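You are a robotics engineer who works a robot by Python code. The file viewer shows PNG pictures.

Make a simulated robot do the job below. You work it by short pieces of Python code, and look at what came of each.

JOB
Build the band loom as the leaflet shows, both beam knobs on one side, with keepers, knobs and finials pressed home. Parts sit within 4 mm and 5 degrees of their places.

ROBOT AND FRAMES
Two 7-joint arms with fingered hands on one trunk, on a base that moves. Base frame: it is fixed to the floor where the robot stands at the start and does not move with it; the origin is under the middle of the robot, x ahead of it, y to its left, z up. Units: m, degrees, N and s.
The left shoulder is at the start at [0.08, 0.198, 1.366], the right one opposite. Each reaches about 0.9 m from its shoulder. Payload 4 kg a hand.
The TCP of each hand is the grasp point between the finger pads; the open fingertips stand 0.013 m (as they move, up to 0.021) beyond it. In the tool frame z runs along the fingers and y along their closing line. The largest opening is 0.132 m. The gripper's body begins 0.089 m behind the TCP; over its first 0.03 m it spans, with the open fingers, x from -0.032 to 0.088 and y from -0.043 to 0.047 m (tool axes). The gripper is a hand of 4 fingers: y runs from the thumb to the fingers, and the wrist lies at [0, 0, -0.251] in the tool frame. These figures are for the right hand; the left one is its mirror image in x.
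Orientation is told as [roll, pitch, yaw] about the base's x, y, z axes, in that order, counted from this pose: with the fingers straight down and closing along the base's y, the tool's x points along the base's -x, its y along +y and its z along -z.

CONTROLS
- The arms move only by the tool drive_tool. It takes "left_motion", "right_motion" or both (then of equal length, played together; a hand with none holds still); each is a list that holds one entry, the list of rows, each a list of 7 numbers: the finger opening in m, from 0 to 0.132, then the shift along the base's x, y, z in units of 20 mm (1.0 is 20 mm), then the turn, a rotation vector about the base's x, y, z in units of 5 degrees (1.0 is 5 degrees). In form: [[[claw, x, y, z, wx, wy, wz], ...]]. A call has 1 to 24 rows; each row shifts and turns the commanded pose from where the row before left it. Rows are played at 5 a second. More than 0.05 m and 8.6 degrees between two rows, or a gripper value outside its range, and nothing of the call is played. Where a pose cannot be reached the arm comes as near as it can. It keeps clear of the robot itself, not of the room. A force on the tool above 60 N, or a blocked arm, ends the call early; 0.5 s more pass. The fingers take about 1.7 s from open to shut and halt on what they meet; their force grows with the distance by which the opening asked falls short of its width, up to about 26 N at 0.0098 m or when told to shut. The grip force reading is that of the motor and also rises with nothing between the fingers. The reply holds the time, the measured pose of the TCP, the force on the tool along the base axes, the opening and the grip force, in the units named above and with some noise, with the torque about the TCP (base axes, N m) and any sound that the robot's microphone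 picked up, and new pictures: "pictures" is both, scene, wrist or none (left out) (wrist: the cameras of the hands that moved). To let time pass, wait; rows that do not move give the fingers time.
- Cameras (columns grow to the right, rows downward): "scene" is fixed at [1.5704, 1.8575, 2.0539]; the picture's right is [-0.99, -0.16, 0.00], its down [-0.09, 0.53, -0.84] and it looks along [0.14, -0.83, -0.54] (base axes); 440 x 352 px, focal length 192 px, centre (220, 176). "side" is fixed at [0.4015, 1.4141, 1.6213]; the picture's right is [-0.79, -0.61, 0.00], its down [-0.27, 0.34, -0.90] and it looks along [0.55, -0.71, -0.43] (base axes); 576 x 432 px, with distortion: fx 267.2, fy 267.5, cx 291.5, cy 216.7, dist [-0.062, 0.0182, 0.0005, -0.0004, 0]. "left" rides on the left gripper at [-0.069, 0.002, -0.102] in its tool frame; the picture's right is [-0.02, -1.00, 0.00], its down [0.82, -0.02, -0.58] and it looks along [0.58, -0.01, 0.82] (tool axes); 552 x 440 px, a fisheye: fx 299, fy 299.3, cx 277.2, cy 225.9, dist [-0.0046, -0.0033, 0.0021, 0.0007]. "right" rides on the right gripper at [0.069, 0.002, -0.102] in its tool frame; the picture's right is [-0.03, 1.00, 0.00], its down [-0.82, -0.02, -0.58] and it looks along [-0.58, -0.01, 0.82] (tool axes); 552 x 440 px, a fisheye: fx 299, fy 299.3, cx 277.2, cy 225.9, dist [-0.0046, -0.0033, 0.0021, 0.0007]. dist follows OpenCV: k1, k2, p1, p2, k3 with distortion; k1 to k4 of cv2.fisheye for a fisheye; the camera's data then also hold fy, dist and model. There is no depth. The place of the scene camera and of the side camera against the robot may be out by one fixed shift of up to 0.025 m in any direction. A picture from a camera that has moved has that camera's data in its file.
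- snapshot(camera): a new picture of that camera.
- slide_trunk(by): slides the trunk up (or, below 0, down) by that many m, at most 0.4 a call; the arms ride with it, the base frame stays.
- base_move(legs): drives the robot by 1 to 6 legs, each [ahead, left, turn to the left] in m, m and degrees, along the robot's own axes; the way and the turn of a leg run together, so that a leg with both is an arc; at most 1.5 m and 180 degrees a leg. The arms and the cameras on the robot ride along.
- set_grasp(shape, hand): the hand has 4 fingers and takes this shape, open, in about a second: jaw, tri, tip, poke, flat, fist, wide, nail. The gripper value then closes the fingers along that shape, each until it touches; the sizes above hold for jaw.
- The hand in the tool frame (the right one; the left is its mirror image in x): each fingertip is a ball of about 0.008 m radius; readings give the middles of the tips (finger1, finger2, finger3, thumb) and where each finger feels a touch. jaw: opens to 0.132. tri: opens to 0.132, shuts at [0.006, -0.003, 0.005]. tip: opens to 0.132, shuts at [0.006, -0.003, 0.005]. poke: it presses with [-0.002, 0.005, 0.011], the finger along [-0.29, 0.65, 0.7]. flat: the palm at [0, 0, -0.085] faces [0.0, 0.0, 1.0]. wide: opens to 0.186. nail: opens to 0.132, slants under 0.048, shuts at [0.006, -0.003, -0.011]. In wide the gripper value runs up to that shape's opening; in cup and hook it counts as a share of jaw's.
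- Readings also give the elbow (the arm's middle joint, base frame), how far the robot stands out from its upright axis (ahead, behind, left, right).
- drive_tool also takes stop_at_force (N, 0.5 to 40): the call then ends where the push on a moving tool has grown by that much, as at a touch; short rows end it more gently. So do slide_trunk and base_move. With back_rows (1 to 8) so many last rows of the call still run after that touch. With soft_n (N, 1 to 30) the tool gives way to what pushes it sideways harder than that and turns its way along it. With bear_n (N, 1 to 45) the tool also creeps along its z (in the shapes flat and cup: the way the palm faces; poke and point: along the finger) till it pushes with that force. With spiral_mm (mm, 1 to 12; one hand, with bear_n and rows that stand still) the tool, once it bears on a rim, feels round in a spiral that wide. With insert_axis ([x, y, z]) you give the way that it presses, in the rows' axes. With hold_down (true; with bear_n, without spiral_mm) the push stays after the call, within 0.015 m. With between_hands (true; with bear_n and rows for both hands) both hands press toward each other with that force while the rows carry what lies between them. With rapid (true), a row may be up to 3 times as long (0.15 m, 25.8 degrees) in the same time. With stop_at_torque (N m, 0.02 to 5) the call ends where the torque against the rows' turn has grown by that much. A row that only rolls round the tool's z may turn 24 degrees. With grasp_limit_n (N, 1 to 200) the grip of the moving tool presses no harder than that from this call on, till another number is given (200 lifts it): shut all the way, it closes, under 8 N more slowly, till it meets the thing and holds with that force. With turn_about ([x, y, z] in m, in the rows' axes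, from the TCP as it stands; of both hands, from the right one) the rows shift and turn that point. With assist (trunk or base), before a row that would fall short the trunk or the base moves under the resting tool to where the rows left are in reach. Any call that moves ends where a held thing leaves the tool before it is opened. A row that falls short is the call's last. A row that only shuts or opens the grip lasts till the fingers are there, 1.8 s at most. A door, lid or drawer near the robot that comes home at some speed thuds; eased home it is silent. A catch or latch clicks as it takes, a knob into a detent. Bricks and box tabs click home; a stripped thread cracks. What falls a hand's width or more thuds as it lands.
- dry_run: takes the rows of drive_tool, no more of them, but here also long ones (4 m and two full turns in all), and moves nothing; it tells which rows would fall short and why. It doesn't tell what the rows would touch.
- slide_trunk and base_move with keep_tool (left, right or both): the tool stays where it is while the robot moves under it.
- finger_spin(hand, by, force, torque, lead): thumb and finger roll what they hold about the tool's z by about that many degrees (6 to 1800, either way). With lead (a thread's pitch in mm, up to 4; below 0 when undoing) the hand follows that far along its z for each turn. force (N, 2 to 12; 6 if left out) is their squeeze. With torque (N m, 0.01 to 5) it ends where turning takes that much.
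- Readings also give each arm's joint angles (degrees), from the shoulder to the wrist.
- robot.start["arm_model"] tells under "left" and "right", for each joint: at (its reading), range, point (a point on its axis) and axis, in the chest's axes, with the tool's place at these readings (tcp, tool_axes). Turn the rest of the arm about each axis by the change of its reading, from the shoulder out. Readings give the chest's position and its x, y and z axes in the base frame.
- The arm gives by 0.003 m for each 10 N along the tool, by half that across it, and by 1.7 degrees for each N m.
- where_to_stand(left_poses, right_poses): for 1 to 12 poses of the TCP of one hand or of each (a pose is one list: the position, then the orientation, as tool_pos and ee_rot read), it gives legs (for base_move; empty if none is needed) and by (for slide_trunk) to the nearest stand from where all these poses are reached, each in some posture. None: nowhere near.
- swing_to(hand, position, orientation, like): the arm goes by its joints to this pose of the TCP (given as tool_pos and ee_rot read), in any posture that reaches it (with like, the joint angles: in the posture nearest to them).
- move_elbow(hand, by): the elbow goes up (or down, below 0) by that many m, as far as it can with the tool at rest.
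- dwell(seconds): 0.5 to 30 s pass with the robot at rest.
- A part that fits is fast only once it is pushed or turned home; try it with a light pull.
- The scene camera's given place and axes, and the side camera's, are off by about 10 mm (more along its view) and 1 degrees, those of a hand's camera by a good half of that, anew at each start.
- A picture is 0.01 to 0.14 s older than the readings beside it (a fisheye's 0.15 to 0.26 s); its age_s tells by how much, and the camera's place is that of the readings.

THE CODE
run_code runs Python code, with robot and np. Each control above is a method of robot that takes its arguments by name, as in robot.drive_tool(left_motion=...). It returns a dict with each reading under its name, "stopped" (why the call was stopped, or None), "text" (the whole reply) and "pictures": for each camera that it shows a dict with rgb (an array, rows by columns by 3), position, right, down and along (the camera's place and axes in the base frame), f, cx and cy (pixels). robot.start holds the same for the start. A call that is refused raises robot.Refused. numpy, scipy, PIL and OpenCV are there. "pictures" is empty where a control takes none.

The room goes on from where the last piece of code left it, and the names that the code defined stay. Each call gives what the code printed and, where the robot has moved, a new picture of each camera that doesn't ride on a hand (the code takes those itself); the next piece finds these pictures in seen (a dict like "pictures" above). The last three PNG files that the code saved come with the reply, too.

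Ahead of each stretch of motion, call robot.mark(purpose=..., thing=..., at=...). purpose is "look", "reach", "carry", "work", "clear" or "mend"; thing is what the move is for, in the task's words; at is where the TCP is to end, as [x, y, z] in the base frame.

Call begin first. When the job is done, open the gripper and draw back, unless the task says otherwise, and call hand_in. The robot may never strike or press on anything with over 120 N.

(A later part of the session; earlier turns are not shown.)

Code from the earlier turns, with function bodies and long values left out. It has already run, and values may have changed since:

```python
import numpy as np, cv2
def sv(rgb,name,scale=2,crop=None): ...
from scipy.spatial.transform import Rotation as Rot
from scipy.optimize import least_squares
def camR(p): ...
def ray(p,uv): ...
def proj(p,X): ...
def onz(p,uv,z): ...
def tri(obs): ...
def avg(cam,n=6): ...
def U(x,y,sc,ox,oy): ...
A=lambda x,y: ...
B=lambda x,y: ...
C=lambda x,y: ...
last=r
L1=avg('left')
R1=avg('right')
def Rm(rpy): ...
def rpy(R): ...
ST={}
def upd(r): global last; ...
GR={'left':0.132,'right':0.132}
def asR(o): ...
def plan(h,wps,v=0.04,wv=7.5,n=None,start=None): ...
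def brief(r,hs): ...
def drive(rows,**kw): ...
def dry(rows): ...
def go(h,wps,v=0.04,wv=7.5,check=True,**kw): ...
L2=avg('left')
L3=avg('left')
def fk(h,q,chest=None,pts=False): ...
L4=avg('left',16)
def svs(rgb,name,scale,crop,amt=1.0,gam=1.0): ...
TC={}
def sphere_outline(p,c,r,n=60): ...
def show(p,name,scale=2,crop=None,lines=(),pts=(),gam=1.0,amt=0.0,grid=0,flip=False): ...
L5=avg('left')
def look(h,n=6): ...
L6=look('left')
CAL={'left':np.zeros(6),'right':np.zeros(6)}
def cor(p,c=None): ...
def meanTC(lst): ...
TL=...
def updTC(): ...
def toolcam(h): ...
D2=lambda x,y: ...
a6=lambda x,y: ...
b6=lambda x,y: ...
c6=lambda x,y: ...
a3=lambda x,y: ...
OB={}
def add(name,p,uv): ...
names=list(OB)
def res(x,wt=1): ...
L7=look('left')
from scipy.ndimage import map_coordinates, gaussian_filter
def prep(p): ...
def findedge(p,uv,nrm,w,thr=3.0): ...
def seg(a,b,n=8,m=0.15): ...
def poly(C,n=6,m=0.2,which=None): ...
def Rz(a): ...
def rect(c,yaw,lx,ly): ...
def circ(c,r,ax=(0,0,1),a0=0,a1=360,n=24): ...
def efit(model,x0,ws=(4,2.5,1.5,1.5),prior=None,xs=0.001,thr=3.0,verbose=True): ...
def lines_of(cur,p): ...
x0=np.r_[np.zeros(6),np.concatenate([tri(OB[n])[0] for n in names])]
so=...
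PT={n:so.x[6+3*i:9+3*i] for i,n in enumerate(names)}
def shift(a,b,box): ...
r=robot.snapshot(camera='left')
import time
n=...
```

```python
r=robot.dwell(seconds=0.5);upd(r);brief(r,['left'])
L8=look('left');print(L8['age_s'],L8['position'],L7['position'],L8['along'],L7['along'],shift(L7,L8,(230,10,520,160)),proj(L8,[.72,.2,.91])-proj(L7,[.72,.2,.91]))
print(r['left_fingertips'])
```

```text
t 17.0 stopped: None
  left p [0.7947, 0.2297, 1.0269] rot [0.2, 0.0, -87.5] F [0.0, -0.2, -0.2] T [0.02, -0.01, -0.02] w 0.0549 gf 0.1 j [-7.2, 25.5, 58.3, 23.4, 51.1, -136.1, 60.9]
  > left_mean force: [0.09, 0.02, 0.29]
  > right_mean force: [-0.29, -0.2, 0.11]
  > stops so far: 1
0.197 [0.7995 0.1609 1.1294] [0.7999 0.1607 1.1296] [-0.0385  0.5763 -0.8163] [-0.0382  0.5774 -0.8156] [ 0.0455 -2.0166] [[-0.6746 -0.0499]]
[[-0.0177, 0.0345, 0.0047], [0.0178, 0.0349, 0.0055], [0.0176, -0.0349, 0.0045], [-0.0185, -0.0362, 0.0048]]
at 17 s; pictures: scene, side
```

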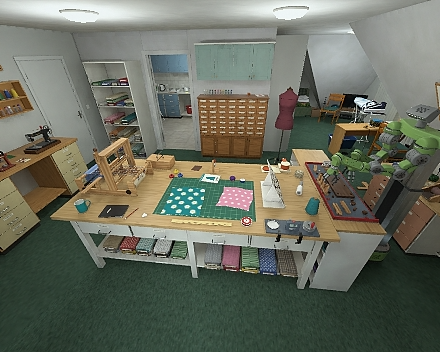

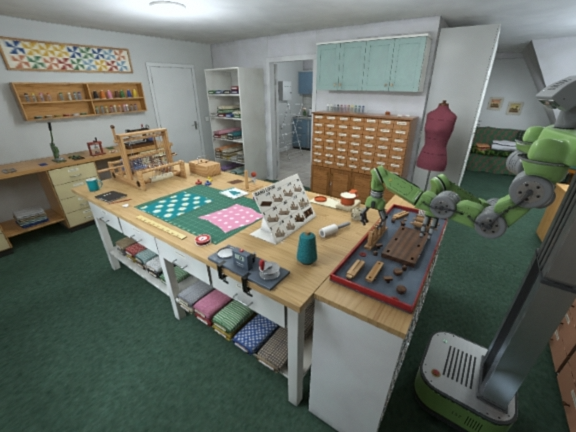

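```python
r=robot.dwell(seconds=0.5);upd(r);brief(r,['left'])
L9=look('left');print(L9['age_s'],L9['position'],L9['along'],shift(L8,L9,(230,10,520,160)),proj(L9,[.72,.2,.91])-proj(L8,[.72,.2,.91]))
```

```text
t 17.5 stopped: None
  left p [0.7948, 0.2296, 1.0268] rot [0.2, 0.0, -87.3] F [1.3, -0.5, 0.4] T [-0.01, -0.01, -0.01] w 0.0549 gf 0.0 j [-7.2, 25.5, 58.3, 23.3, 51.1, -136.1, 60.9]
  > left_mean force: [0.16, 0.02, -0.15]
  > right_mean force: [0.4, 0.01, -0.33]
  > stops so far: 1
0.176 [0.7996 0.1609 1.1294] [-0.0387  0.5763 -0.8163] [0.0118 0.1288] [[0.1016 0.0409]]
at 17 s; pictures: scene, side
```

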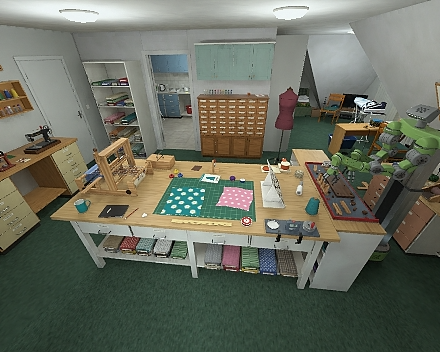

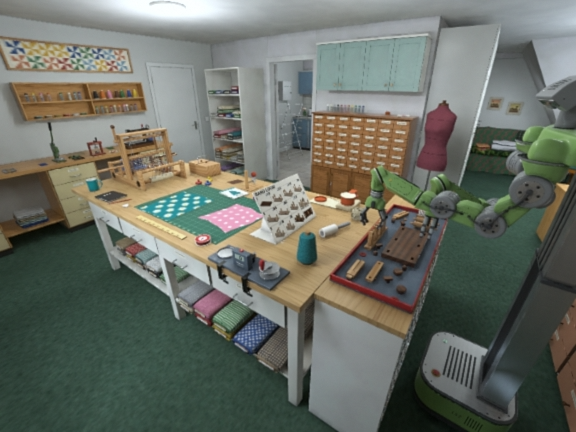

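```python
for p,pos,rot in [TL['left'][0],TL['left'][5]]+[(p,p['tp'],p['trot']) for p in (L8,L9)]:
    Rt=Rm(rot); print(Rt.T@(p['position']-np.array(pos)),(camR(p)@Rt).ravel())
R2=look('right')
for p,pos,rot in TL['right']+[(R2,R2['tp'],R2['trot'])]:
    Rt=Rm(rot); print(Rt.T@(p['position']-np.array(pos)),(camR(p)@Rt).ravel())
print(R2['position'],R1['position'],R2['tp'])
for h in ('left','right'):
    p,R=fk(h,last[h+'_joint angles']);print(p,rpy(R),last[h+'_tool_pos'],last[h+'_ee_rot'])
show(L9,'a.png',6,(230,0,430,250),amt=0.6)
```

```text
[-0.0698  0.0012 -0.1033] [-0.0246 -0.9997  0.0035  0.8149 -0.0221 -0.5792  0.5791 -0.0114  0.8152]
[-0.0717  0.0018 -0.1017] [-0.0242 -0.9997 -0.0002  0.8156 -0.0197 -0.5783  0.5781 -0.0142  0.8159]
[-0.0689  0.0022 -0.1025] [-0.0267 -0.9996 -0.0009  0.816  -0.0213 -0.5777  0.5774 -0.0162  0.8162]
[-0.0688  0.0019 -0.1026] [-0.0235 -0.9997 -0.0009  0.816  -0.0187 -0.5777  0.5775 -0.0144  0.8163]
[ 0.0717  0.0012 -0.1029] [-0.0275  0.9996  0.0033 -0.8171 -0.0205 -0.5761 -0.5758 -0.0185  0.8174]
[ 0.07   -0.0003 -0.1023] [-0.0241  0.9997 -0.     -0.817  -0.0198 -0.5763 -0.5762 -0.0139  0.8172]
[ 0.0709  0.0003 -0.1014] [-0.0237  0.9997  0.0001 -0.8163 -0.0192 -0.5772 -0.577  -0.0137  0.8166]
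[ 0.0709  0.0003 -0.1014] [-0.0237  0.9997  0.0001 -0.8164 -0.0192 -0.5771 -0.5769 -0.0137  0.8166]
[0.4872 0.0511 1.0885] [0.4884 0.0531 1.0887] [0.5579 0.0508 0.987 ]
[0.7937 0.2289 1.0261] [  0.191    0.0248 -87.3341] [0.7948, 0.2296, 1.0268] [0.2, 0.0, -87.3]
[0.5553 0.0495 0.9864] [-0.0012  0.0233  0.0257] [0.5579, 0.0508, 0.987] [0.0, 0.1, 0.0]
at 17 s; pictures: a.png
```

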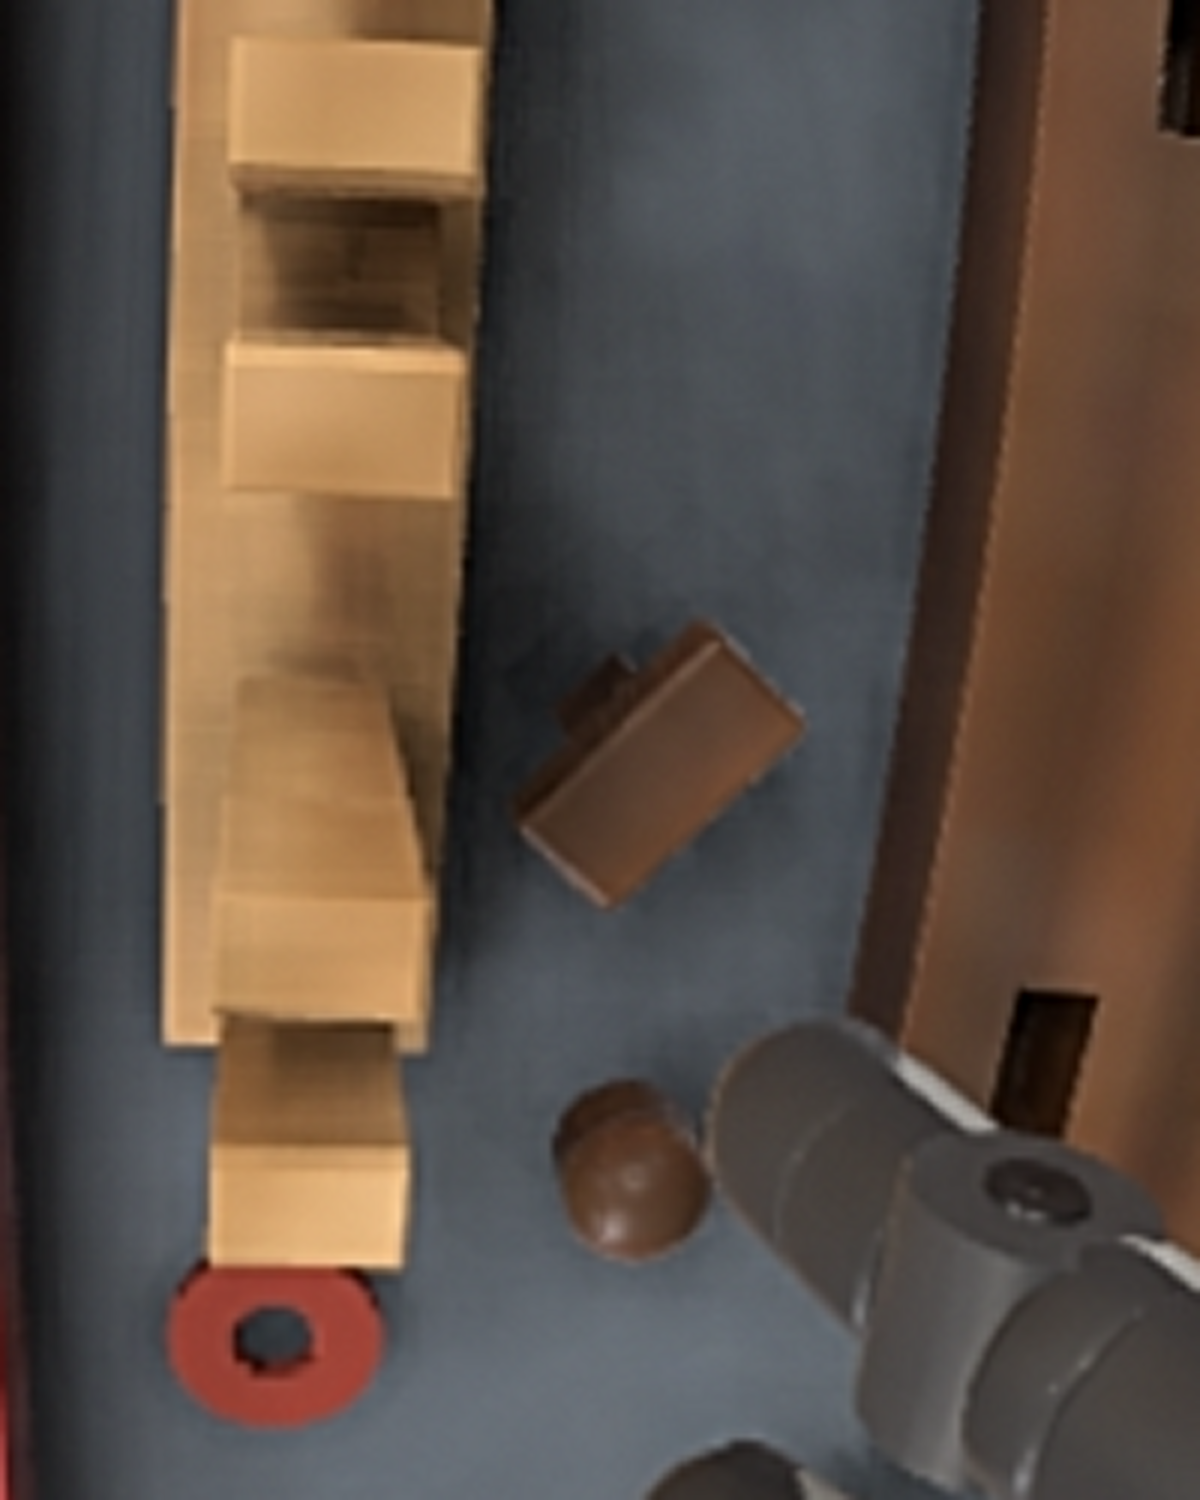

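```python
def orth(M): u,_,vt=np.linalg.svd(np.array(M,float)); return u@vt
TC['left']=(np.array([-0.0689,0.002,-0.1024]),orth([[-0.0245,-0.9997,-0.0006],[0.8159,-0.0197,-0.5779],[0.5776,-0.0146,0.8162]]))
TC['right']=(np.array([0.069,0.002,-0.1023]),orth([[-0.0238,0.9997,0.0001],[-0.8165,-0.0193,-0.577],[-0.5768,-0.0137,0.8168]]))
def toolpose(p):
    t,M=TC[p['hand']]; Rt=orth(camR(p)).T@M; return p['position']-Rt@t,Rt
def tiparcs(p,c=None,r=0.008,which=range(4),tips=None):
    tc=cor(toolcam(p['hand']),c); out=[]
    for k in which:
        t=(p['tips'] if tips is None else tips)[k]; o=sphere_outline(tc,t,r,73)[:-1]; cc=proj(tc,t)[0]
        ang=np.degrees(np.arctan2(o[:,1]-cc[1],(o[:,0]-cc[0])*(1 if cc[0]<277 else -1)))
        tg=np.linspace(-100,5,10); idx=np.argsort(ang)
        out.append((p,np.c_[np.interp(tg,ang[idx],o[idx,0]),np.interp(tg,ang[idx],o[idx,1])]))
    return out
def vcor(p,c,d):
    q=cor(p,c)
    if d is not None:
        q['position']=q['position']+d[:3]; M=camR(q)@Rot.from_rotvec(d[3:]).as_matrix().T; q['right'],q['down'],q['along']=M
    return q
def plate(b):
    """b: cx,cy,z,yaw,Lx,Ly,ax,ay,mx,my,thick"""
    c=np.array(b[:3]); Rr=Rz(b[3]*100); o={'top':rect(c,b[3]*100,b[4],b[5])}
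    for n,sx,sy in(('FL',1,1),('FM',1,0),('FR',1,-1),('NL',-1,1),('NM',-1,0),('NR',-1,-1)):
        o[n+'c']=c+Rr@[sx*b[6],sy*b[7],0]; o[n]=rect(o[n+'c'],b[3]*100,b[8],b[9])
    return o
def posttops(c,yaw,W=0.036,T=0.018,S=0.012):
    Rr=Rz(yaw); pw=(W-S)/2
    return [rect(np.array(c)+Rr@[0,sg*(S+pw)/2,0],yaw,T,pw) for sg in(1,-1)]
UNS=[L1,L2,L3,L6]
def part(a,b,t0,t1,n=8): return seg(a+(b-a)*t0,a+(b-a)*t1,n,0)
def model1(x):
    c=x[:6]; P=plate(x[6:16]); rt=x[16]; W,T,S,zt,yw=x[17:22]; pc=x[22:30].reshape(4,2); d=x[30:].reshape(-1,6)
    V={id(p):vcor(p,c,d[i]) for i,p in enumerate(UNS)}; V[id(L9)]=cor(L9,c); out=[]
    def E(p,ls):
        for l in ls: out.append((p,proj(V[id(p)],l)))
    t=P['top']; PO=[posttops([*pc[i],zt],yw*100,W,T,S) for i in range(4)]
    E(L1,poly(P['NL'])+[part(t[2],t[3],0.9,0.98),part(t[3],t[0],0.3,0.95)])
    E(L2,poly(P['FL'])+poly(P['NM'])+[part(t[0],t[1],0.03,0.4),part(t[3],t[0],0.1,0.95)])
    E(L3,poly(P['FL'])+poly(P['FM'])+[part(t[0],t[1],0.03,0.55),part(t[3],t[0],0.3,0.95)]+poly(PO[0][0],which=(0,2,3))+poly(PO[0][1],which=(0,1,2))+poly(PO[1][0],which=(0,1,2))+poly(PO[1][1],which=(0,1,2)))
    E(L6,poly(P['FL'])+poly(P['NL'])+poly(P['FR'])+[part(t[0],t[1],0.03,0.22),part(t[0],t[1],0.75,0.97),part(t[3],t[0],0.05,0.95),part(t[1],t[2],0.05,0.9),part(t[2],t[3],0.75,0.97)]
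      +poly(PO[0][0],which=(2,3))+poly(PO[0][1],which=(1,2))+poly(PO[1][0],which=(1,2))+sum([poly(PO[i][j],which=(1,2)) for i in(2,3) for j in(0,1)],[]))
    E(L9,poly(P['FL'],which=(0,1,2))+poly(P['NL'])+poly(P['NM'])+poly(P['FM'],which=(0,2,3))+[part(t[0],t[1],0.12,0.5),part(t[3],t[0],0.03,0.45),part(t[2],t[3],0.55,0.97)]
      +poly(PO[0][0],which=(0,2,3))+poly(PO[0][1],which=(3,))+poly(PO[1][0],which=(1,3))+poly(PO[1][1],which=(1,2)))
    for p in(L1,L3,L9): out+=tiparcs(p,c,rt)
    return out
def prior1(x):
    d=x[30:].reshape(-1,6); return np.r_[(d[:,:3]/0.002).ravel(),(d[:,3:]/0.004).ravel()]*1.5
yaw=np.degrees(np.arctan2(*(PT['bFL']-PT['bNL'])[[1,0]]));print(yaw)
cen=(PT['bFL']+PT['bNL'])/2+Rz(yaw)@[0,-0.175,0]
print(onz(cor(L6),[b6(1112,650),b6(978,856)],0.913),onz(cor(L6),[b6(435,722),b6(640,625),b6(950,470),b6(1100,395)],0.99))
```

```text
1.5251385241724238
[[ 0.7208 -0.0601  0.913 ]
 [ 0.698  -0.027   0.913 ]] [[0.7987 0.1044 0.99  ]
 [0.7994 0.0795 0.99  ]
 [0.8011 0.0362 0.99  ]
 [0.8018 0.0119 0.99  ]]
at 17 s; pictures: none, as the robot has not moved
```

```python
x0=np.r_[CAL['left'],0.6365,0.113,0.913,0.0175,0.158,0.342,0.0572,0.139,0.0128,0.0245,0.008,0.036,0.018,0.012,0.99,0.0175,0.7945,0.2285,0.7967,0.160,0.799,0.092,0.8015,0.024,np.zeros(24)]
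x1=efit(model1,x0,ws=(4,3,2,1.5,1.5),prior=prior1)
print('cal',x1[:3],np.degrees(x1[3:6]),'sd',efit.sd[:3],np.degrees(efit.sd[3:6]));print('plate',x1[6:16],efit.sd[6:16]);print('tip r',x1[16],'post',x1[17:22],x1[22:30]);print(x1[30:].reshape(-1,6))
cur=model1(x1)
show(L9,'a.png',3,(150,0,552,300),lines_of(cur,L9));show(L6,'b.png',3,(150,90,552,400),lines_of(cur,L6))
```

```text
n 715 of 712 med res 0.12 rms 0.36
cal [ 0.0003 -0.0048 -0.0004] [-0.0777 -0.1991  0.1271] sd [0.0003 0.0003 0.0003] [0.0657 0.0892 0.0477]
plate [0.6357 0.1088 0.9138 0.0206 0.1606 0.3512 0.0582 0.1407 0.0126 0.0246] [0.0004 0.0003 0.0007 0.0007 0.0004 0.0008 0.0002 0.0003 0.0001 0.0001]
tip r 0.0077818387945875105 post [0.0362 0.018  0.0134 0.9862 0.0201] [0.7931 0.2275 0.7955 0.1574 0.7981 0.0878 0.8006 0.0181]
[[-0.0038 -0.0003  0.0001 -0.0001 -0.0005 -0.0007]
 [ 0.      0.0002  0.0001  0.0002 -0.0003 -0.0002]
 [-0.0009 -0.0001  0.0002 -0.0006 -0.     -0.0024]
 [ 0.0003 -0.0003 -0.0004 -0.0031 -0.0063  0.0001]]
at 17 s; pictures: a.png, b.png
```

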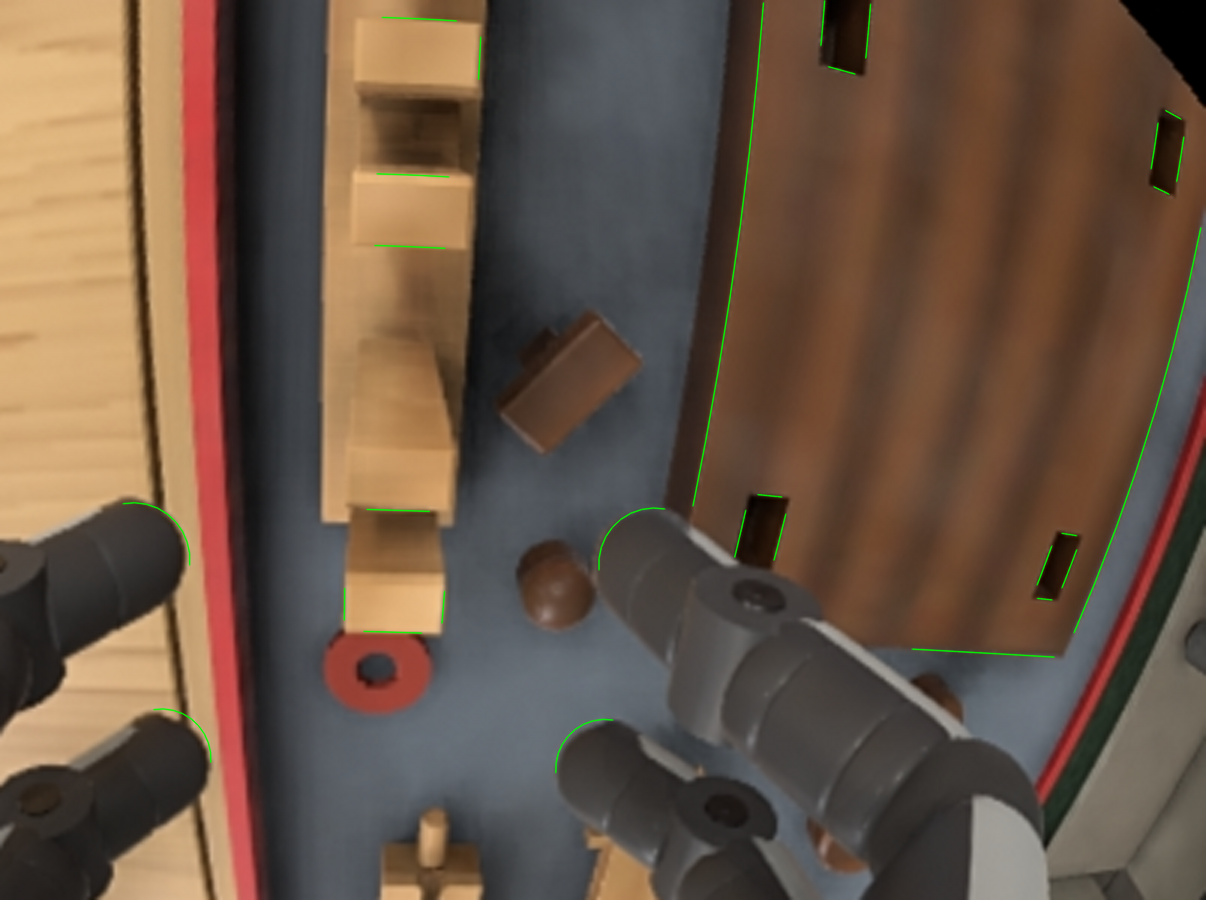

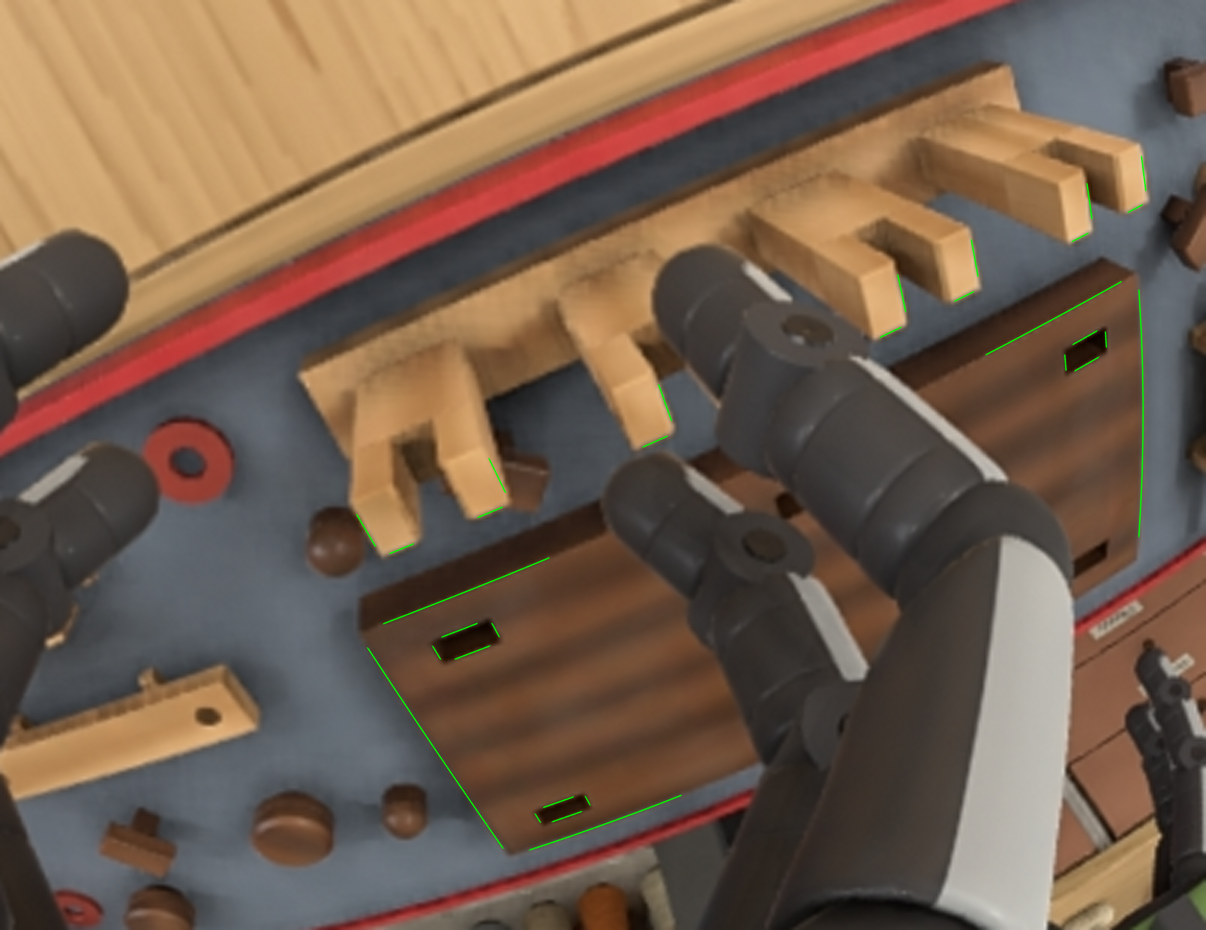

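```python
CAL['left']=x1[:6].copy(); PL=x1[6:16].copy(); POST=[np.r_[c,x1[20]] for c in x1[22:30].reshape(4,2)]
def sync(hs=('left','right')):
    for h in hs:
        p=robot.snapshot(camera=h)['pictures'][h]; p['hand']=h; ST[h]['p'],ST[h]['R']=toolpose(p)
def still(h,n,g=None): return [[GR[h] if g is None else g,0,0,0,0,0,0] for i in range(n)]
def run(rows,check=True,**kw):
    if check:
        t=dry(rows)
        if 'every row' not in t: print('DRY:',t); raise RuntimeError('not in reach')
    r=drive(rows,**kw); sync()
    for h in rows: print('  cam-tool',h,ST[h]['p'],rpy(ST[h]['R']).round(2))
    return r
def go(h,wps,v=0.04,wv=7.5,hold=2,then=None,check=True,**kw):
    rows=plan(h,wps,v,wv); rows+=still(h,hold,rows[-1][0])
    if then is not None: rows+=still(h,1,then)
    return run({h:rows},check,**kw)
sync()
r=go('left',[([0.7931,0.2275,0.995],[0,0,-88],0.046),([0.7931,0.2275,0.961],[0,0,-88],0.036)],v=0.02)
print(r['left_fingertips'])
La=look('left');show(La,'a.png',3,(130,60,430,360),[proj(cor(La),np.r_[t,t[:1]]) for t in posttops(POST[0],2)])
```

```text
t 18.9 stopped: None
  left p [0.794, 0.2273, 0.9587] rot [-0.2, 0.0, -88.0] F [-0.6, 0.7, -0.7] T [-0.01, 0.02, 0.01] w 0.0351 gf 0.1 j [-7.4, 23.5, 50.0, 27.4, 44.3, -125.7, 53.5]
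  > left_mean force: [-0.12, -0.4, -0.36]
  > right_mean force: [0.06, -0.02, -0.06]
  > left joints allow a turn about the tool's z of: [230.0, -120.0]
  > stops so far: 1
  cam-tool left [0.7934 0.2286 0.9608] [ -0.01  -0.   -88.08]
[[-0.0177, 0.0257, 0.0048], [0.0175, 0.0255, 0.0049], [0.0177, -0.0256, 0.0044], [-0.0178, -0.0265, 0.0047]]
at 19 s; pictures: scene, side, a.png
```

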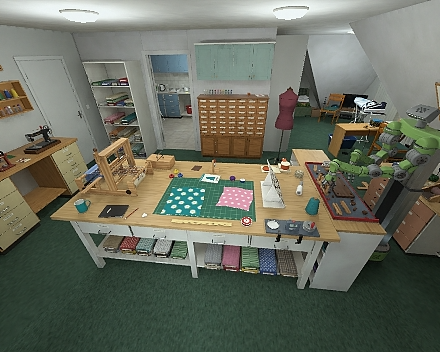

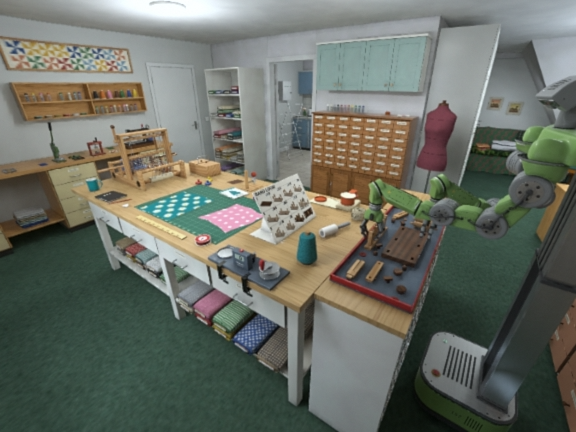

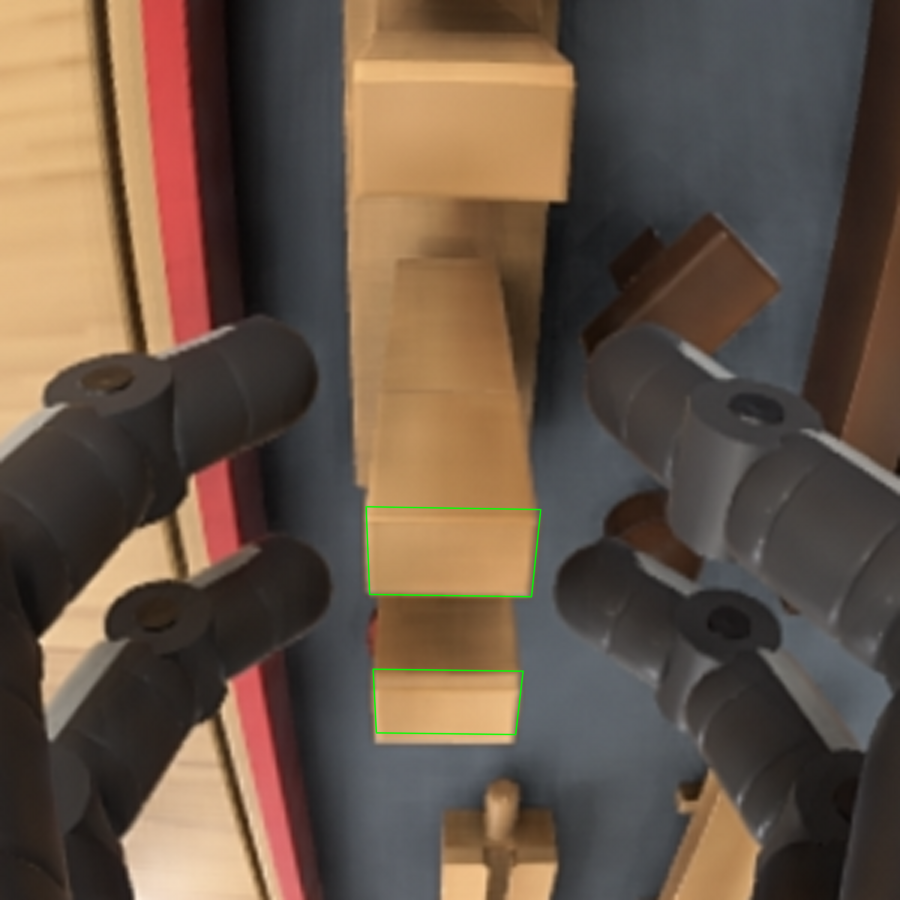

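```python
def postedges(c,yaw,W=0.036,T=0.018,S=0.0134,H=0.080):
    Rr=Rz(yaw); f=lambda x,y,z:np.array(c)+Rr@[x,y,z]; return f
def model2(x):
    out=model1(x); c=x[:6]; W,T,S,zt,yw=x[17:22]; pc=x[22:30].reshape(4,2); P=plate(x[6:16]); t=P['top']
    PO=[posttops([*pc[i],zt],yw*100,W,T,S) for i in range(2)]; v=cor(La,c)
    ls=poly(PO[0][0],which=(0,2,3))+poly(PO[0][1],which=(0,1,2))+poly(PO[1][0],which=(2,3))+[part(t[0],t[1],0.2,0.45)]+poly(P['FM'],which=(0,2,3))
    return out+[(La,proj(v,l)) for l in ls]+tiparcs(La,c,x[16])
def prior2(x): return np.r_[prior1(x),(x[10]-0.16)/0.0001,(x[11]-0.35)/0.0002,(x[12]-0.058)/0.00005,(x[13]-0.14)/0.0001]
x2=efit(model2,x1,ws=(4,3,2,1.5,1.5),prior=prior2)
print('cal',x2[:3],np.degrees(x2[3:6]),'sd',efit.sd[:3],np.degrees(efit.sd[3:6]));print('plate',x2[6:16],efit.sd[6:16]);print('tip r',x2[16],'post',x2[17:22],x2[22:30]);print(x2[30:].reshape(-1,6))
cur=model2(x2);show(La,'a.png',3,(130,0,552,360),lines_of(cur,La))
```

```text
n 806 of 826 med res 0.14 rms 0.43
cal [ 0.0006 -0.0055  0.0004] [-0.1556 -0.3118  0.0809] sd [0.0001 0.0002 0.0002] [0.0606 0.0532 0.0396]
plate [0.6364 0.1094 0.9131 0.0207 0.16   0.35   0.058  0.1401 0.0126 0.0245] [0.0002 0.0002 0.0004 0.0007 0.     0.0001 0.     0.0001 0.0001 0.0001]
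tip r 0.008285971664484864 post [0.0356 0.0177 0.014  0.9865 0.0214] [0.7933 0.2275 0.7956 0.1576 0.7984 0.0886 0.8009 0.0195]
[[-0.0028 -0.0011  0.0002 -0.0002 -0.0004 -0.0007]
 [ 0.0003 -0.0003  0.0001 -0.0001 -0.0011  0.0002]
 [-0.0011 -0.0005 -0.0007 -0.0004 -0.0004 -0.0043]
 [-0.0009  0.0001 -0.0003 -0.0047 -0.0092  0.0003]]
at 19 s; pictures: a.png
```

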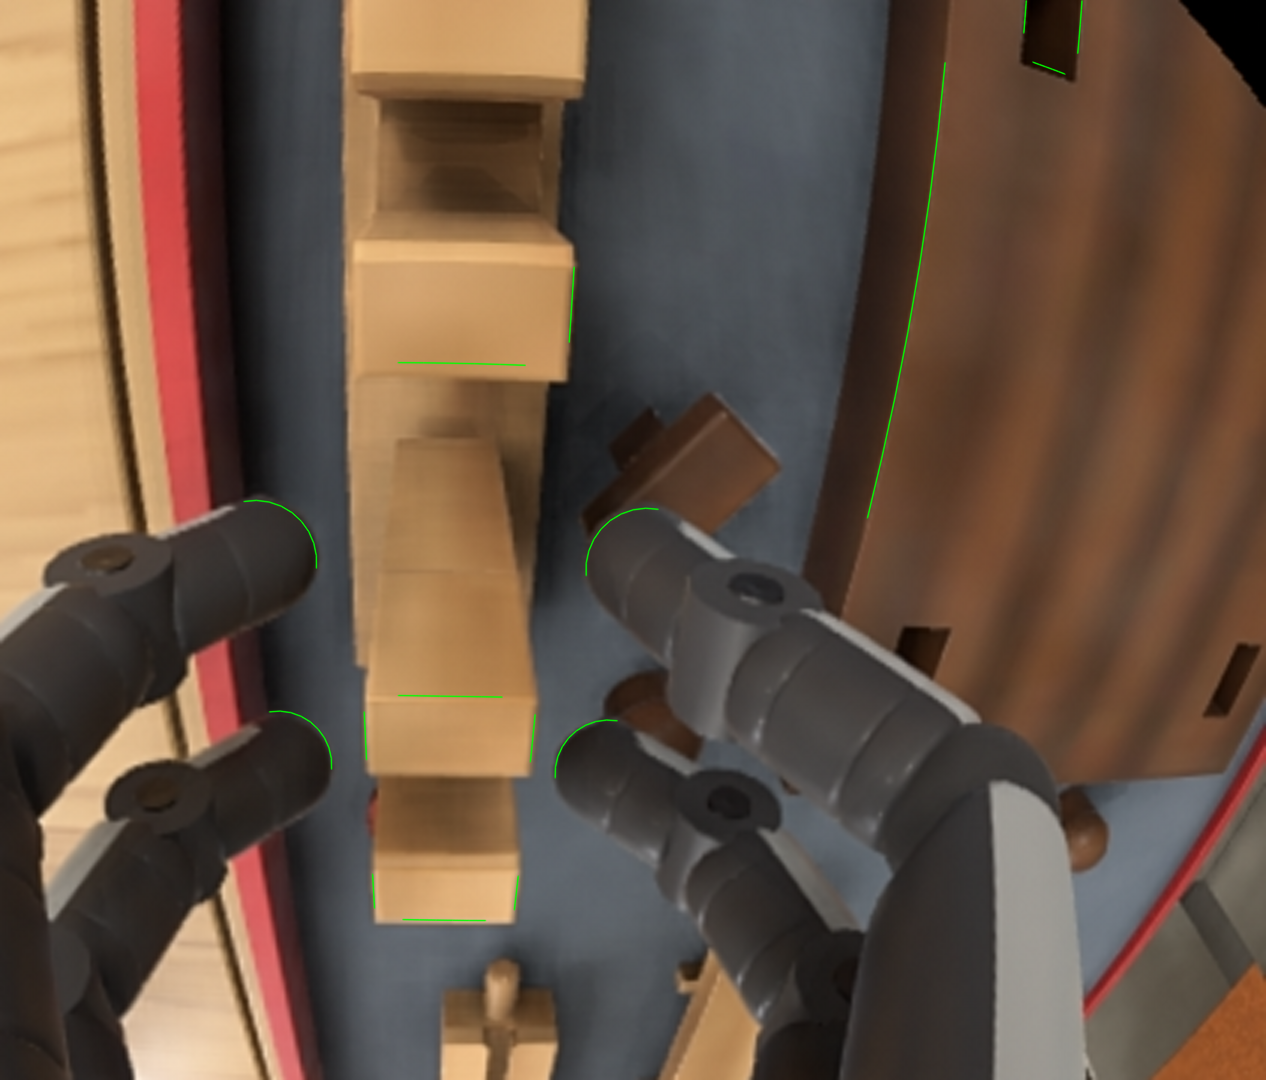

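```python
def prior2(x):
    d=x[30:].reshape(-1,6)
    return np.r_[(d[:,:3]/0.004).ravel(),(d[:,3:]/0.008).ravel(),(x[10]-0.16)/0.0001,(x[11]-0.35)/0.0002,(x[12]-0.058)/0.00005,(x[13]-0.14)/0.0001,(x[17]-0.036)/0.00005,(x[18]-0.018)/0.00005]
x2=efit(model2,x1,ws=(6,5,4,3,2,1.5,1.5),prior=prior2)
print('cal',x2[:3],np.degrees(x2[3:6]),'sd',efit.sd[:3],np.degrees(efit.sd[3:6]));print('plate',x2[6:16],efit.sd[6:16]);print('tip r',x2[16],'post',x2[17:22],x2[22:30]);print(x2[30:].reshape(-1,6))
for nm,v in (('L1',L1),('L2',L2),('L3',L3),('L6',L6),('L9',L9),('La',La)): print(nm,[float(np.round(e.mean(),1)) for p,e in efit.per if p is v and len(e)])
cur=model2(x2);show(La,'a.png',3,(130,0,552,360),lines_of(cur,La))
```

```text
n 806 of 826 med res 0.13 rms 0.4
cal [ 0.0007 -0.0063  0.0005] [-0.4947 -0.3823  0.072 ] sd [0.0001 0.0002 0.0002] [0.0682 0.0553 0.0414]
plate [0.6367 0.1104 0.9127 0.0217 0.16   0.35   0.058  0.14   0.0125 0.0245] [0.0002 0.0003 0.0004 0.0007 0.     0.0001 0.     0.0001 0.0001 0.0001]
tip r 0.00831369427791373 post [0.036  0.018  0.0144 0.9849 0.0213] [0.7932 0.2285 0.7955 0.158  0.7984 0.0889 0.801  0.0196]
[[-0.0015 -0.0003  0.0002 -0.0006 -0.0011 -0.0045]
 [-0.0012  0.0008  0.0004 -0.0004 -0.0088  0.0022]
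 [-0.0036  0.0004 -0.0002 -0.0001 -0.0122 -0.0036]
 [-0.0007  0.0011 -0.0006 -0.0067 -0.0125  0.0009]]
L1 [0.1, 0.1, 0.1, 0.1, 0.1, 0.1, 0.2, 0.4, 0.9, 0.3]
L2 [0.2, 0.0, 0.1, 0.2, 0.1, 0.1, 0.1, 0.1, 0.2, 0.2]
L3 [0.1, 0.2, 0.1, 0.1, 0.1, 0.1, 0.1, 0.1, 0.3, 0.2, 0.3, 0.2, 0.1, 0.4, 0.1, 0.1, 0.3, 0.1, 0.1, 0.1, 0.3, 0.0, 0.1, 0.4, 0.8, 0.4]
L6 [0.3, 0.0, 0.0, 0.0, 0.1, 0.1, 0.1, 0.2, 0.2, 0.3, 0.1, 0.1, 0.1, 0.1, 0.1, 0.4, 0.1, 0.1, 0.1, 1.1, 0.0, 0.1, 0.4, 0.1, 0.0, 0.1, 0.0, 0.2, 0.0, 0.2, 0.0]
L9 [0.1, 0.1, 0.1, 0.2, 0.1, 0.1, 0.3, 0.2, 0.1, 0.4, 0.2, 0.1, 0.2, 0.7, 0.1, 0.1, 0.1, 0.1, 0.1, 0.1, 0.3, 1.7, 0.4, 0.2, 0.5, 0.8, 1.2, 1.2, 0.3]
La [0.1, 0.1, 0.1, 0.2, 0.2, 0.1, 1.4, 0.1, 0.1, 0.2, 0.5, 0.8, 0.5, 0.4, 0.9]
at 19 s; pictures: a.png
```

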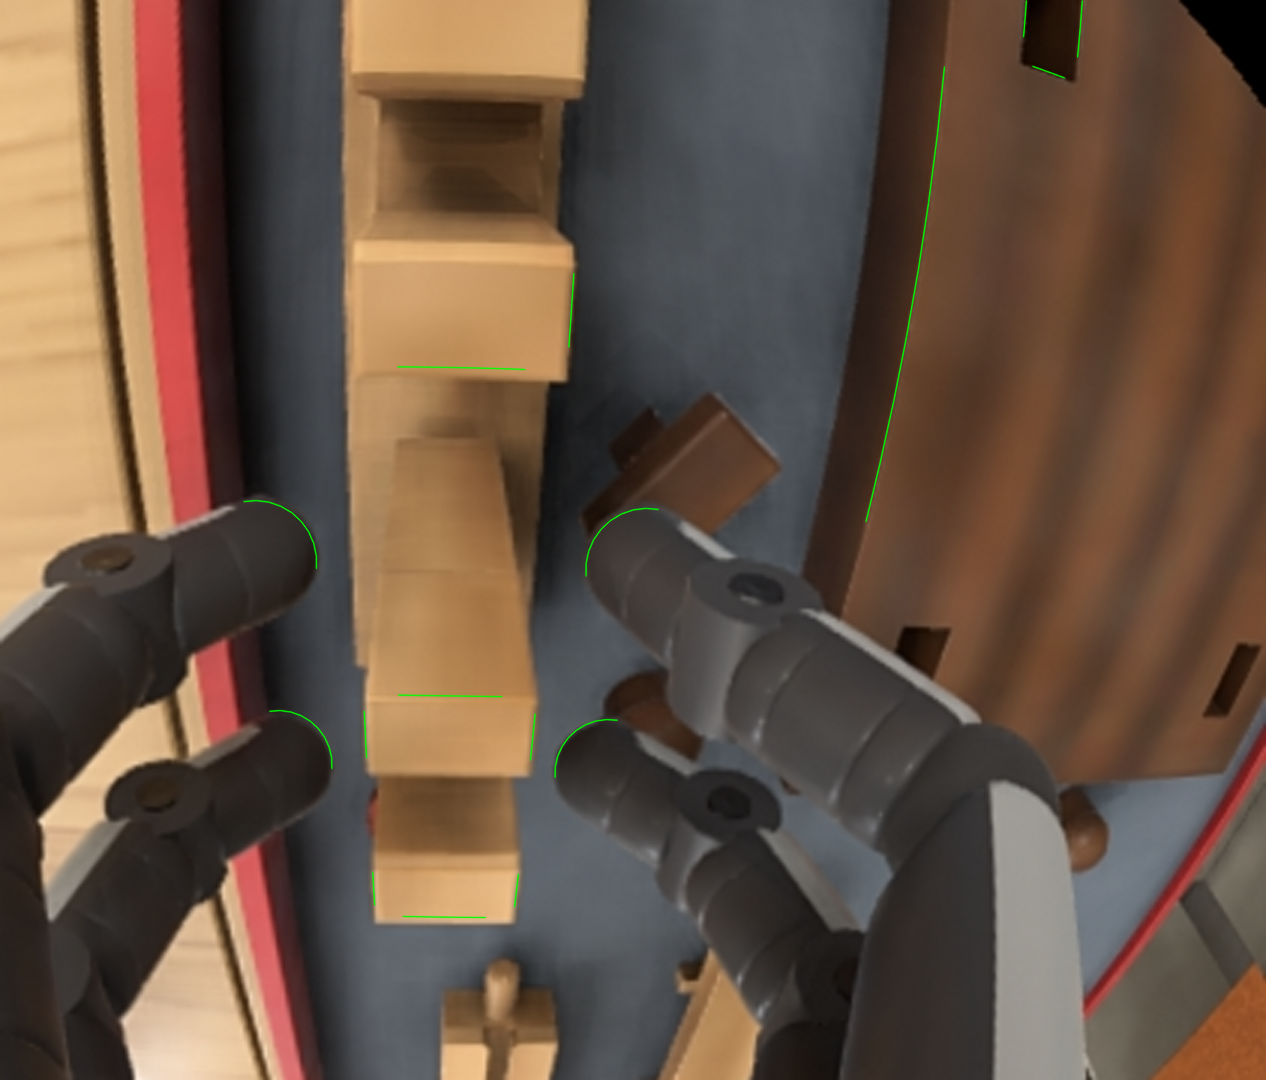

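```python
CAL['left']=x1[:6].copy()
a9=lambda x,y:U(x,y,6,230,0); aa=lambda x,y:U(x,y,3,130,0)
for n,u9,ua in [('p1 far L',(211,1264),(376,922)),('p1 far R',(404,1269),(515,922)),('p1 near L',(219,893),(367,694)),('p1 near R',(428,898),(536,697)),('p2 far L',(224,488),(355,374)),('p2 far R',(454,497),(566,381)),('p2 in R',(459,374),(573,263)),('p2 in2 R',(480,175),(586,78))]:
    print(n,*tri([(cor(L9),a9(*u9)),(cor(La),aa(*ua))]), onz(cor(La),aa(*ua),0.987),onz(cor(L9),a9(*u9),0.987))
show(La,'a.png',8,(225,100,335,320),amt=0.8)
```

```text
p1 far L [0.8012 0.2445 0.9888] [array([-0.1, -0. ]), array([0.2, 0. ])] [[0.8014 0.2468 0.987 ]] [[0.8011 0.2457 0.987 ]]
p1 far R [0.7836 0.2442 0.9883] [array([-0.2, -0. ]), array([ 0.3, -0. ])] [[0.7834 0.2458 0.987 ]] [[0.7833 0.245  0.987 ]]
p1 near L [0.8022 0.2084 0.9894] [array([-0.2, -0. ]), array([0.4, 0.1])] [[0.8025 0.2102 0.987 ]] [[0.8022 0.2094 0.987 ]]
p1 near R [0.7854 0.2076 0.9898] [array([-0.4,  0. ]), array([ 0.7, -0.1])] [[0.7852 0.2097 0.987 ]] [[0.7849 0.2086 0.987 ]]
p2 far L [0.8033 0.1745 0.9953] [array([0.2, 0.1]), array([-0.3, -0.1])] [[0.8039 0.1769 0.987 ]] [[0.8036 0.1756 0.987 ]]
p2 far R [0.7872 0.1739 0.9958] [array([-0.6,  0.2]), array([ 1.2, -0.3])] [[0.7861 0.1765 0.987 ]] [[0.7861 0.175  0.987 ]]
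p2 in R [0.7877 0.1648 0.9956] [array([-0.5,  0.3]), array([ 1. , -0.5])] [[0.7866 0.1662 0.987 ]] [[0.7867 0.1652 0.987 ]]
p2 in2 R [0.785  0.1492 0.9727] [array([0.2, 1. ]), array([-0.4, -1.8])] [[0.7869 0.1507 0.987 ]] [[0.7865 0.1494 0.987 ]]
at 19 s; pictures: a.png
```

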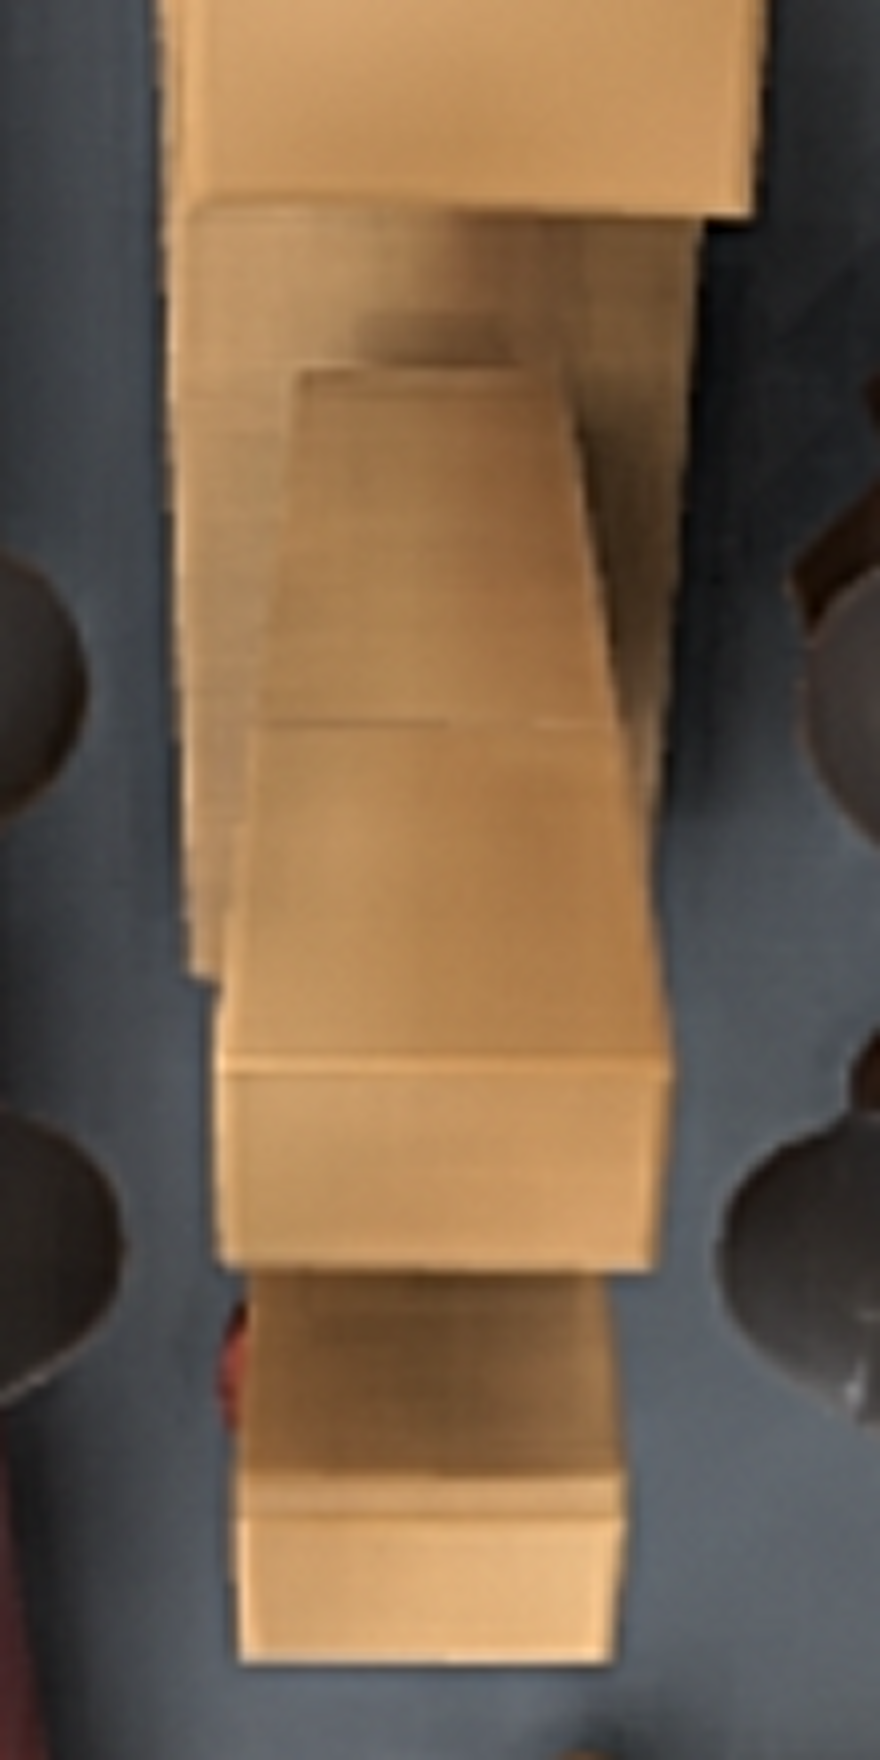

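```python
def model3(x):
    c=x[:6]; P=plate(x[6:16]); rt=x[16]; W,T,S,zt,yw=x[17:22]; pc=x[22:30].reshape(4,2); d=x[30:54].reshape(-1,6)
    V={id(p):vcor(p,c,d[i]) for i,p in enumerate(UNS)}; V[id(L9)]=cor(L9,c);V[id(La)]=cor(La,c); out=[]
    def E(p,ls):
        for l in ls: out.append((p,proj(V[id(p)],l)))
    t=P['top']; PO=[posttops([*pc[i],zt],yw*100,W,T,S) for i in range(4)]
    E(L1,poly(P['NL'])+[part(t[2],t[3],0.9,0.98),part(t[3],t[0],0.3,0.95)])
    E(L2,poly(P['FL'])+poly(P['NM'])+[part(t[0],t[1],0.03,0.4),part(t[3],t[0],0.1,0.95)])
    E(L3,poly(P['FL'])+poly(P['FM'])+[part(t[0],t[1],0.03,0.55),part(t[3],t[0],0.3,0.95)]+poly(PO[0][0],which=(0,2,3))+poly(PO[0][1],which=(0,1,2))+poly(PO[1][0],which=(0,2))+poly(PO[1][1],which=(0,1,2)))
    E(L6,poly(P['FL'])+poly(P['NL'])+poly(P['FR'])+[part(t[0],t[1],0.03,0.22),part(t[0],t[1],0.75,0.97),part(t[3],t[0],0.05,0.95),part(t[1],t[2],0.05,0.9),part(t[2],t[3],0.75,0.97)]
      +poly(PO[0][0],which=(2,3))+poly(PO[0][1],which=(2,))+poly(PO[1][0],which=(2,))+sum([poly(PO[i][1],which=(1,2))+poly(PO[i][0],which=(2,)) for i in(2,3)],[]))
    E(L9,poly(P['FL'],which=(0,1,2))+poly(P['NL'])+poly(P['NM'])+poly(P['FM'],which=(0,2,3))+[part(t[0],t[1],0.12,0.5),part(t[3],t[0],0.03,0.45),part(t[2],t[3],0.55,0.97)]
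      +poly(PO[0][0],which=(0,2,3))+poly(PO[1][0],which=(3,)))
    E(La,poly(PO[0][0],which=(0,2,3))+poly(PO[0][1],which=(0,2))+poly(PO[1][0],which=(2,3))+[part(t[0],t[1],0.2,0.45),part(t[3],t[0],0.05,0.6),part(t[2],t[3],0.85,0.98)]+poly(P['FM'],which=(0,2,3))+poly(P['FL'],which=(1,))+poly(P['NL']))
    for p in(L3,L9,La): out+=[(q,uv[::3]) for q,uv in tiparcs(p,c,rt)]
    return out
def prior3(x):
    d=x[30:54].reshape(-1,6)
    return np.r_[(d[:,:3]/0.003).ravel(),(d[:,3:]/0.005).ravel(),(x[10]-0.16)/0.0001,(x[11]-0.35)/0.0002,(x[12]-0.058)/0.00005,(x[13]-0.14)/0.0001,(x[17]-0.036)/0.0001,(x[18]-0.018)/0.0001,(x[19]-0.0134)/0.0001]
x0=x1.copy(); x0[1]=-0.003; x0[3]=np.radians(0.7); x0[30:]=0; x0[30]=-0.003;x0[20]=0.987;x0[23]-=0.001;x0[25]+=0.0
x3=efit(model3,x0,ws=(5,4,3,2.5,2,1.5),prior=prior3)
def rep(x): print('cal',x[:3],np.degrees(x[3:6]),'sd',efit.sd[:3],np.degrees(efit.sd[3:6]));print('plate',x[6:16],efit.sd[6:16]);print('tip r',x[16],'post',x[17:22],x[22:30]);print(x[30:54].reshape(-1,6))
rep(x3)
for nm,v in (('L1',L1),('L2',L2),('L3',L3),('L6',L6),('L9',L9),('La',La)): print(nm,[float(np.round(e.mean(),1)) if len(e) else None for p,e in efit.per if p is v])
cur=model3(x3);show(La,'a.png',3,(130,0,552,360),lines_of(cur,La))
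```

```text
n 702 of 700 med res 0.13 rms 0.38
cal [ 0.0005 -0.0066  0.0007] [-0.5807 -0.2996  0.0666] sd [0.0002 0.0003 0.0004] [0.076  0.0785 0.086 ]
plate [0.637  0.1106 0.9131 0.0226 0.16   0.35   0.058  0.14   0.0125 0.0245] [0.0003 0.0004 0.0005 0.0011 0.0001 0.0001 0.     0.0001 0.0001 0.0001]
tip r 0.008390212168942576 post [0.036  0.0179 0.0134 0.9854 0.023 ] [0.7932 0.2288 0.7958 0.1587 0.7987 0.089  0.8014 0.0194]
[[-0.001  -0.0004  0.0005 -0.0004 -0.0004 -0.0059]
 [-0.0007  0.0008  0.0004 -0.0003 -0.0085  0.0021]
 [-0.0037  0.0004  0.0001  0.0018 -0.0136 -0.002 ]
 [-0.0008  0.0007  0.0007 -0.0044 -0.0159  0.0006]]
L1 [0.1, 0.1, 0.2, 0.1, 0.1, 0.1]
L2 [0.3, 0.0, 0.1, 0.2, 0.1, 0.1, 0.1, 0.1, 0.2, 0.2]
L3 [0.1, 0.1, 0.1, 0.2, 0.1, 0.1, 0.1, 0.0, 0.3, 0.1, 0.1, 0.1, 0.1, 0.5, 0.2, 0.1, 0.3, 0.1, 0.1, 0.1, 0.1, 0.2, 0.1, 0.7, 0.4]
L6 [0.3, 0.0, 0.1, 0.0, 0.1, 0.1, 0.1, 0.2, 0.2, 0.3, 0.1, 0.1, 0.1, 0.1, 0.1, 0.4, 0.2, 0.1, 0.1, 0.0, 0.3, 0.1, 0.0, 0.0, 0.1, 0.0, 0.0]
L9 [0.1, 0.4, 0.1, 0.1, 0.3, 0.1, 0.1, 0.3, 0.1, 0.5, 0.2, 0.2, 0.3, 0.8, 0.2, 0.2, 0.2, 0.1, 0.1, 1.1, 1.5, 1.1, 1.1, 0.7, 0.3]
La [0.1, 0.2, 0.3, 0.2, 0.2, 0.2, 0.6, 0.1, 0.5, 0.3, 0.3, 0.4, 0.3, 0.2, 0.1, 0.2, 0.1, 0.4, 0.5, 0.4, 0.6, 1.2]
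at 19 s; pictures: a.png
```

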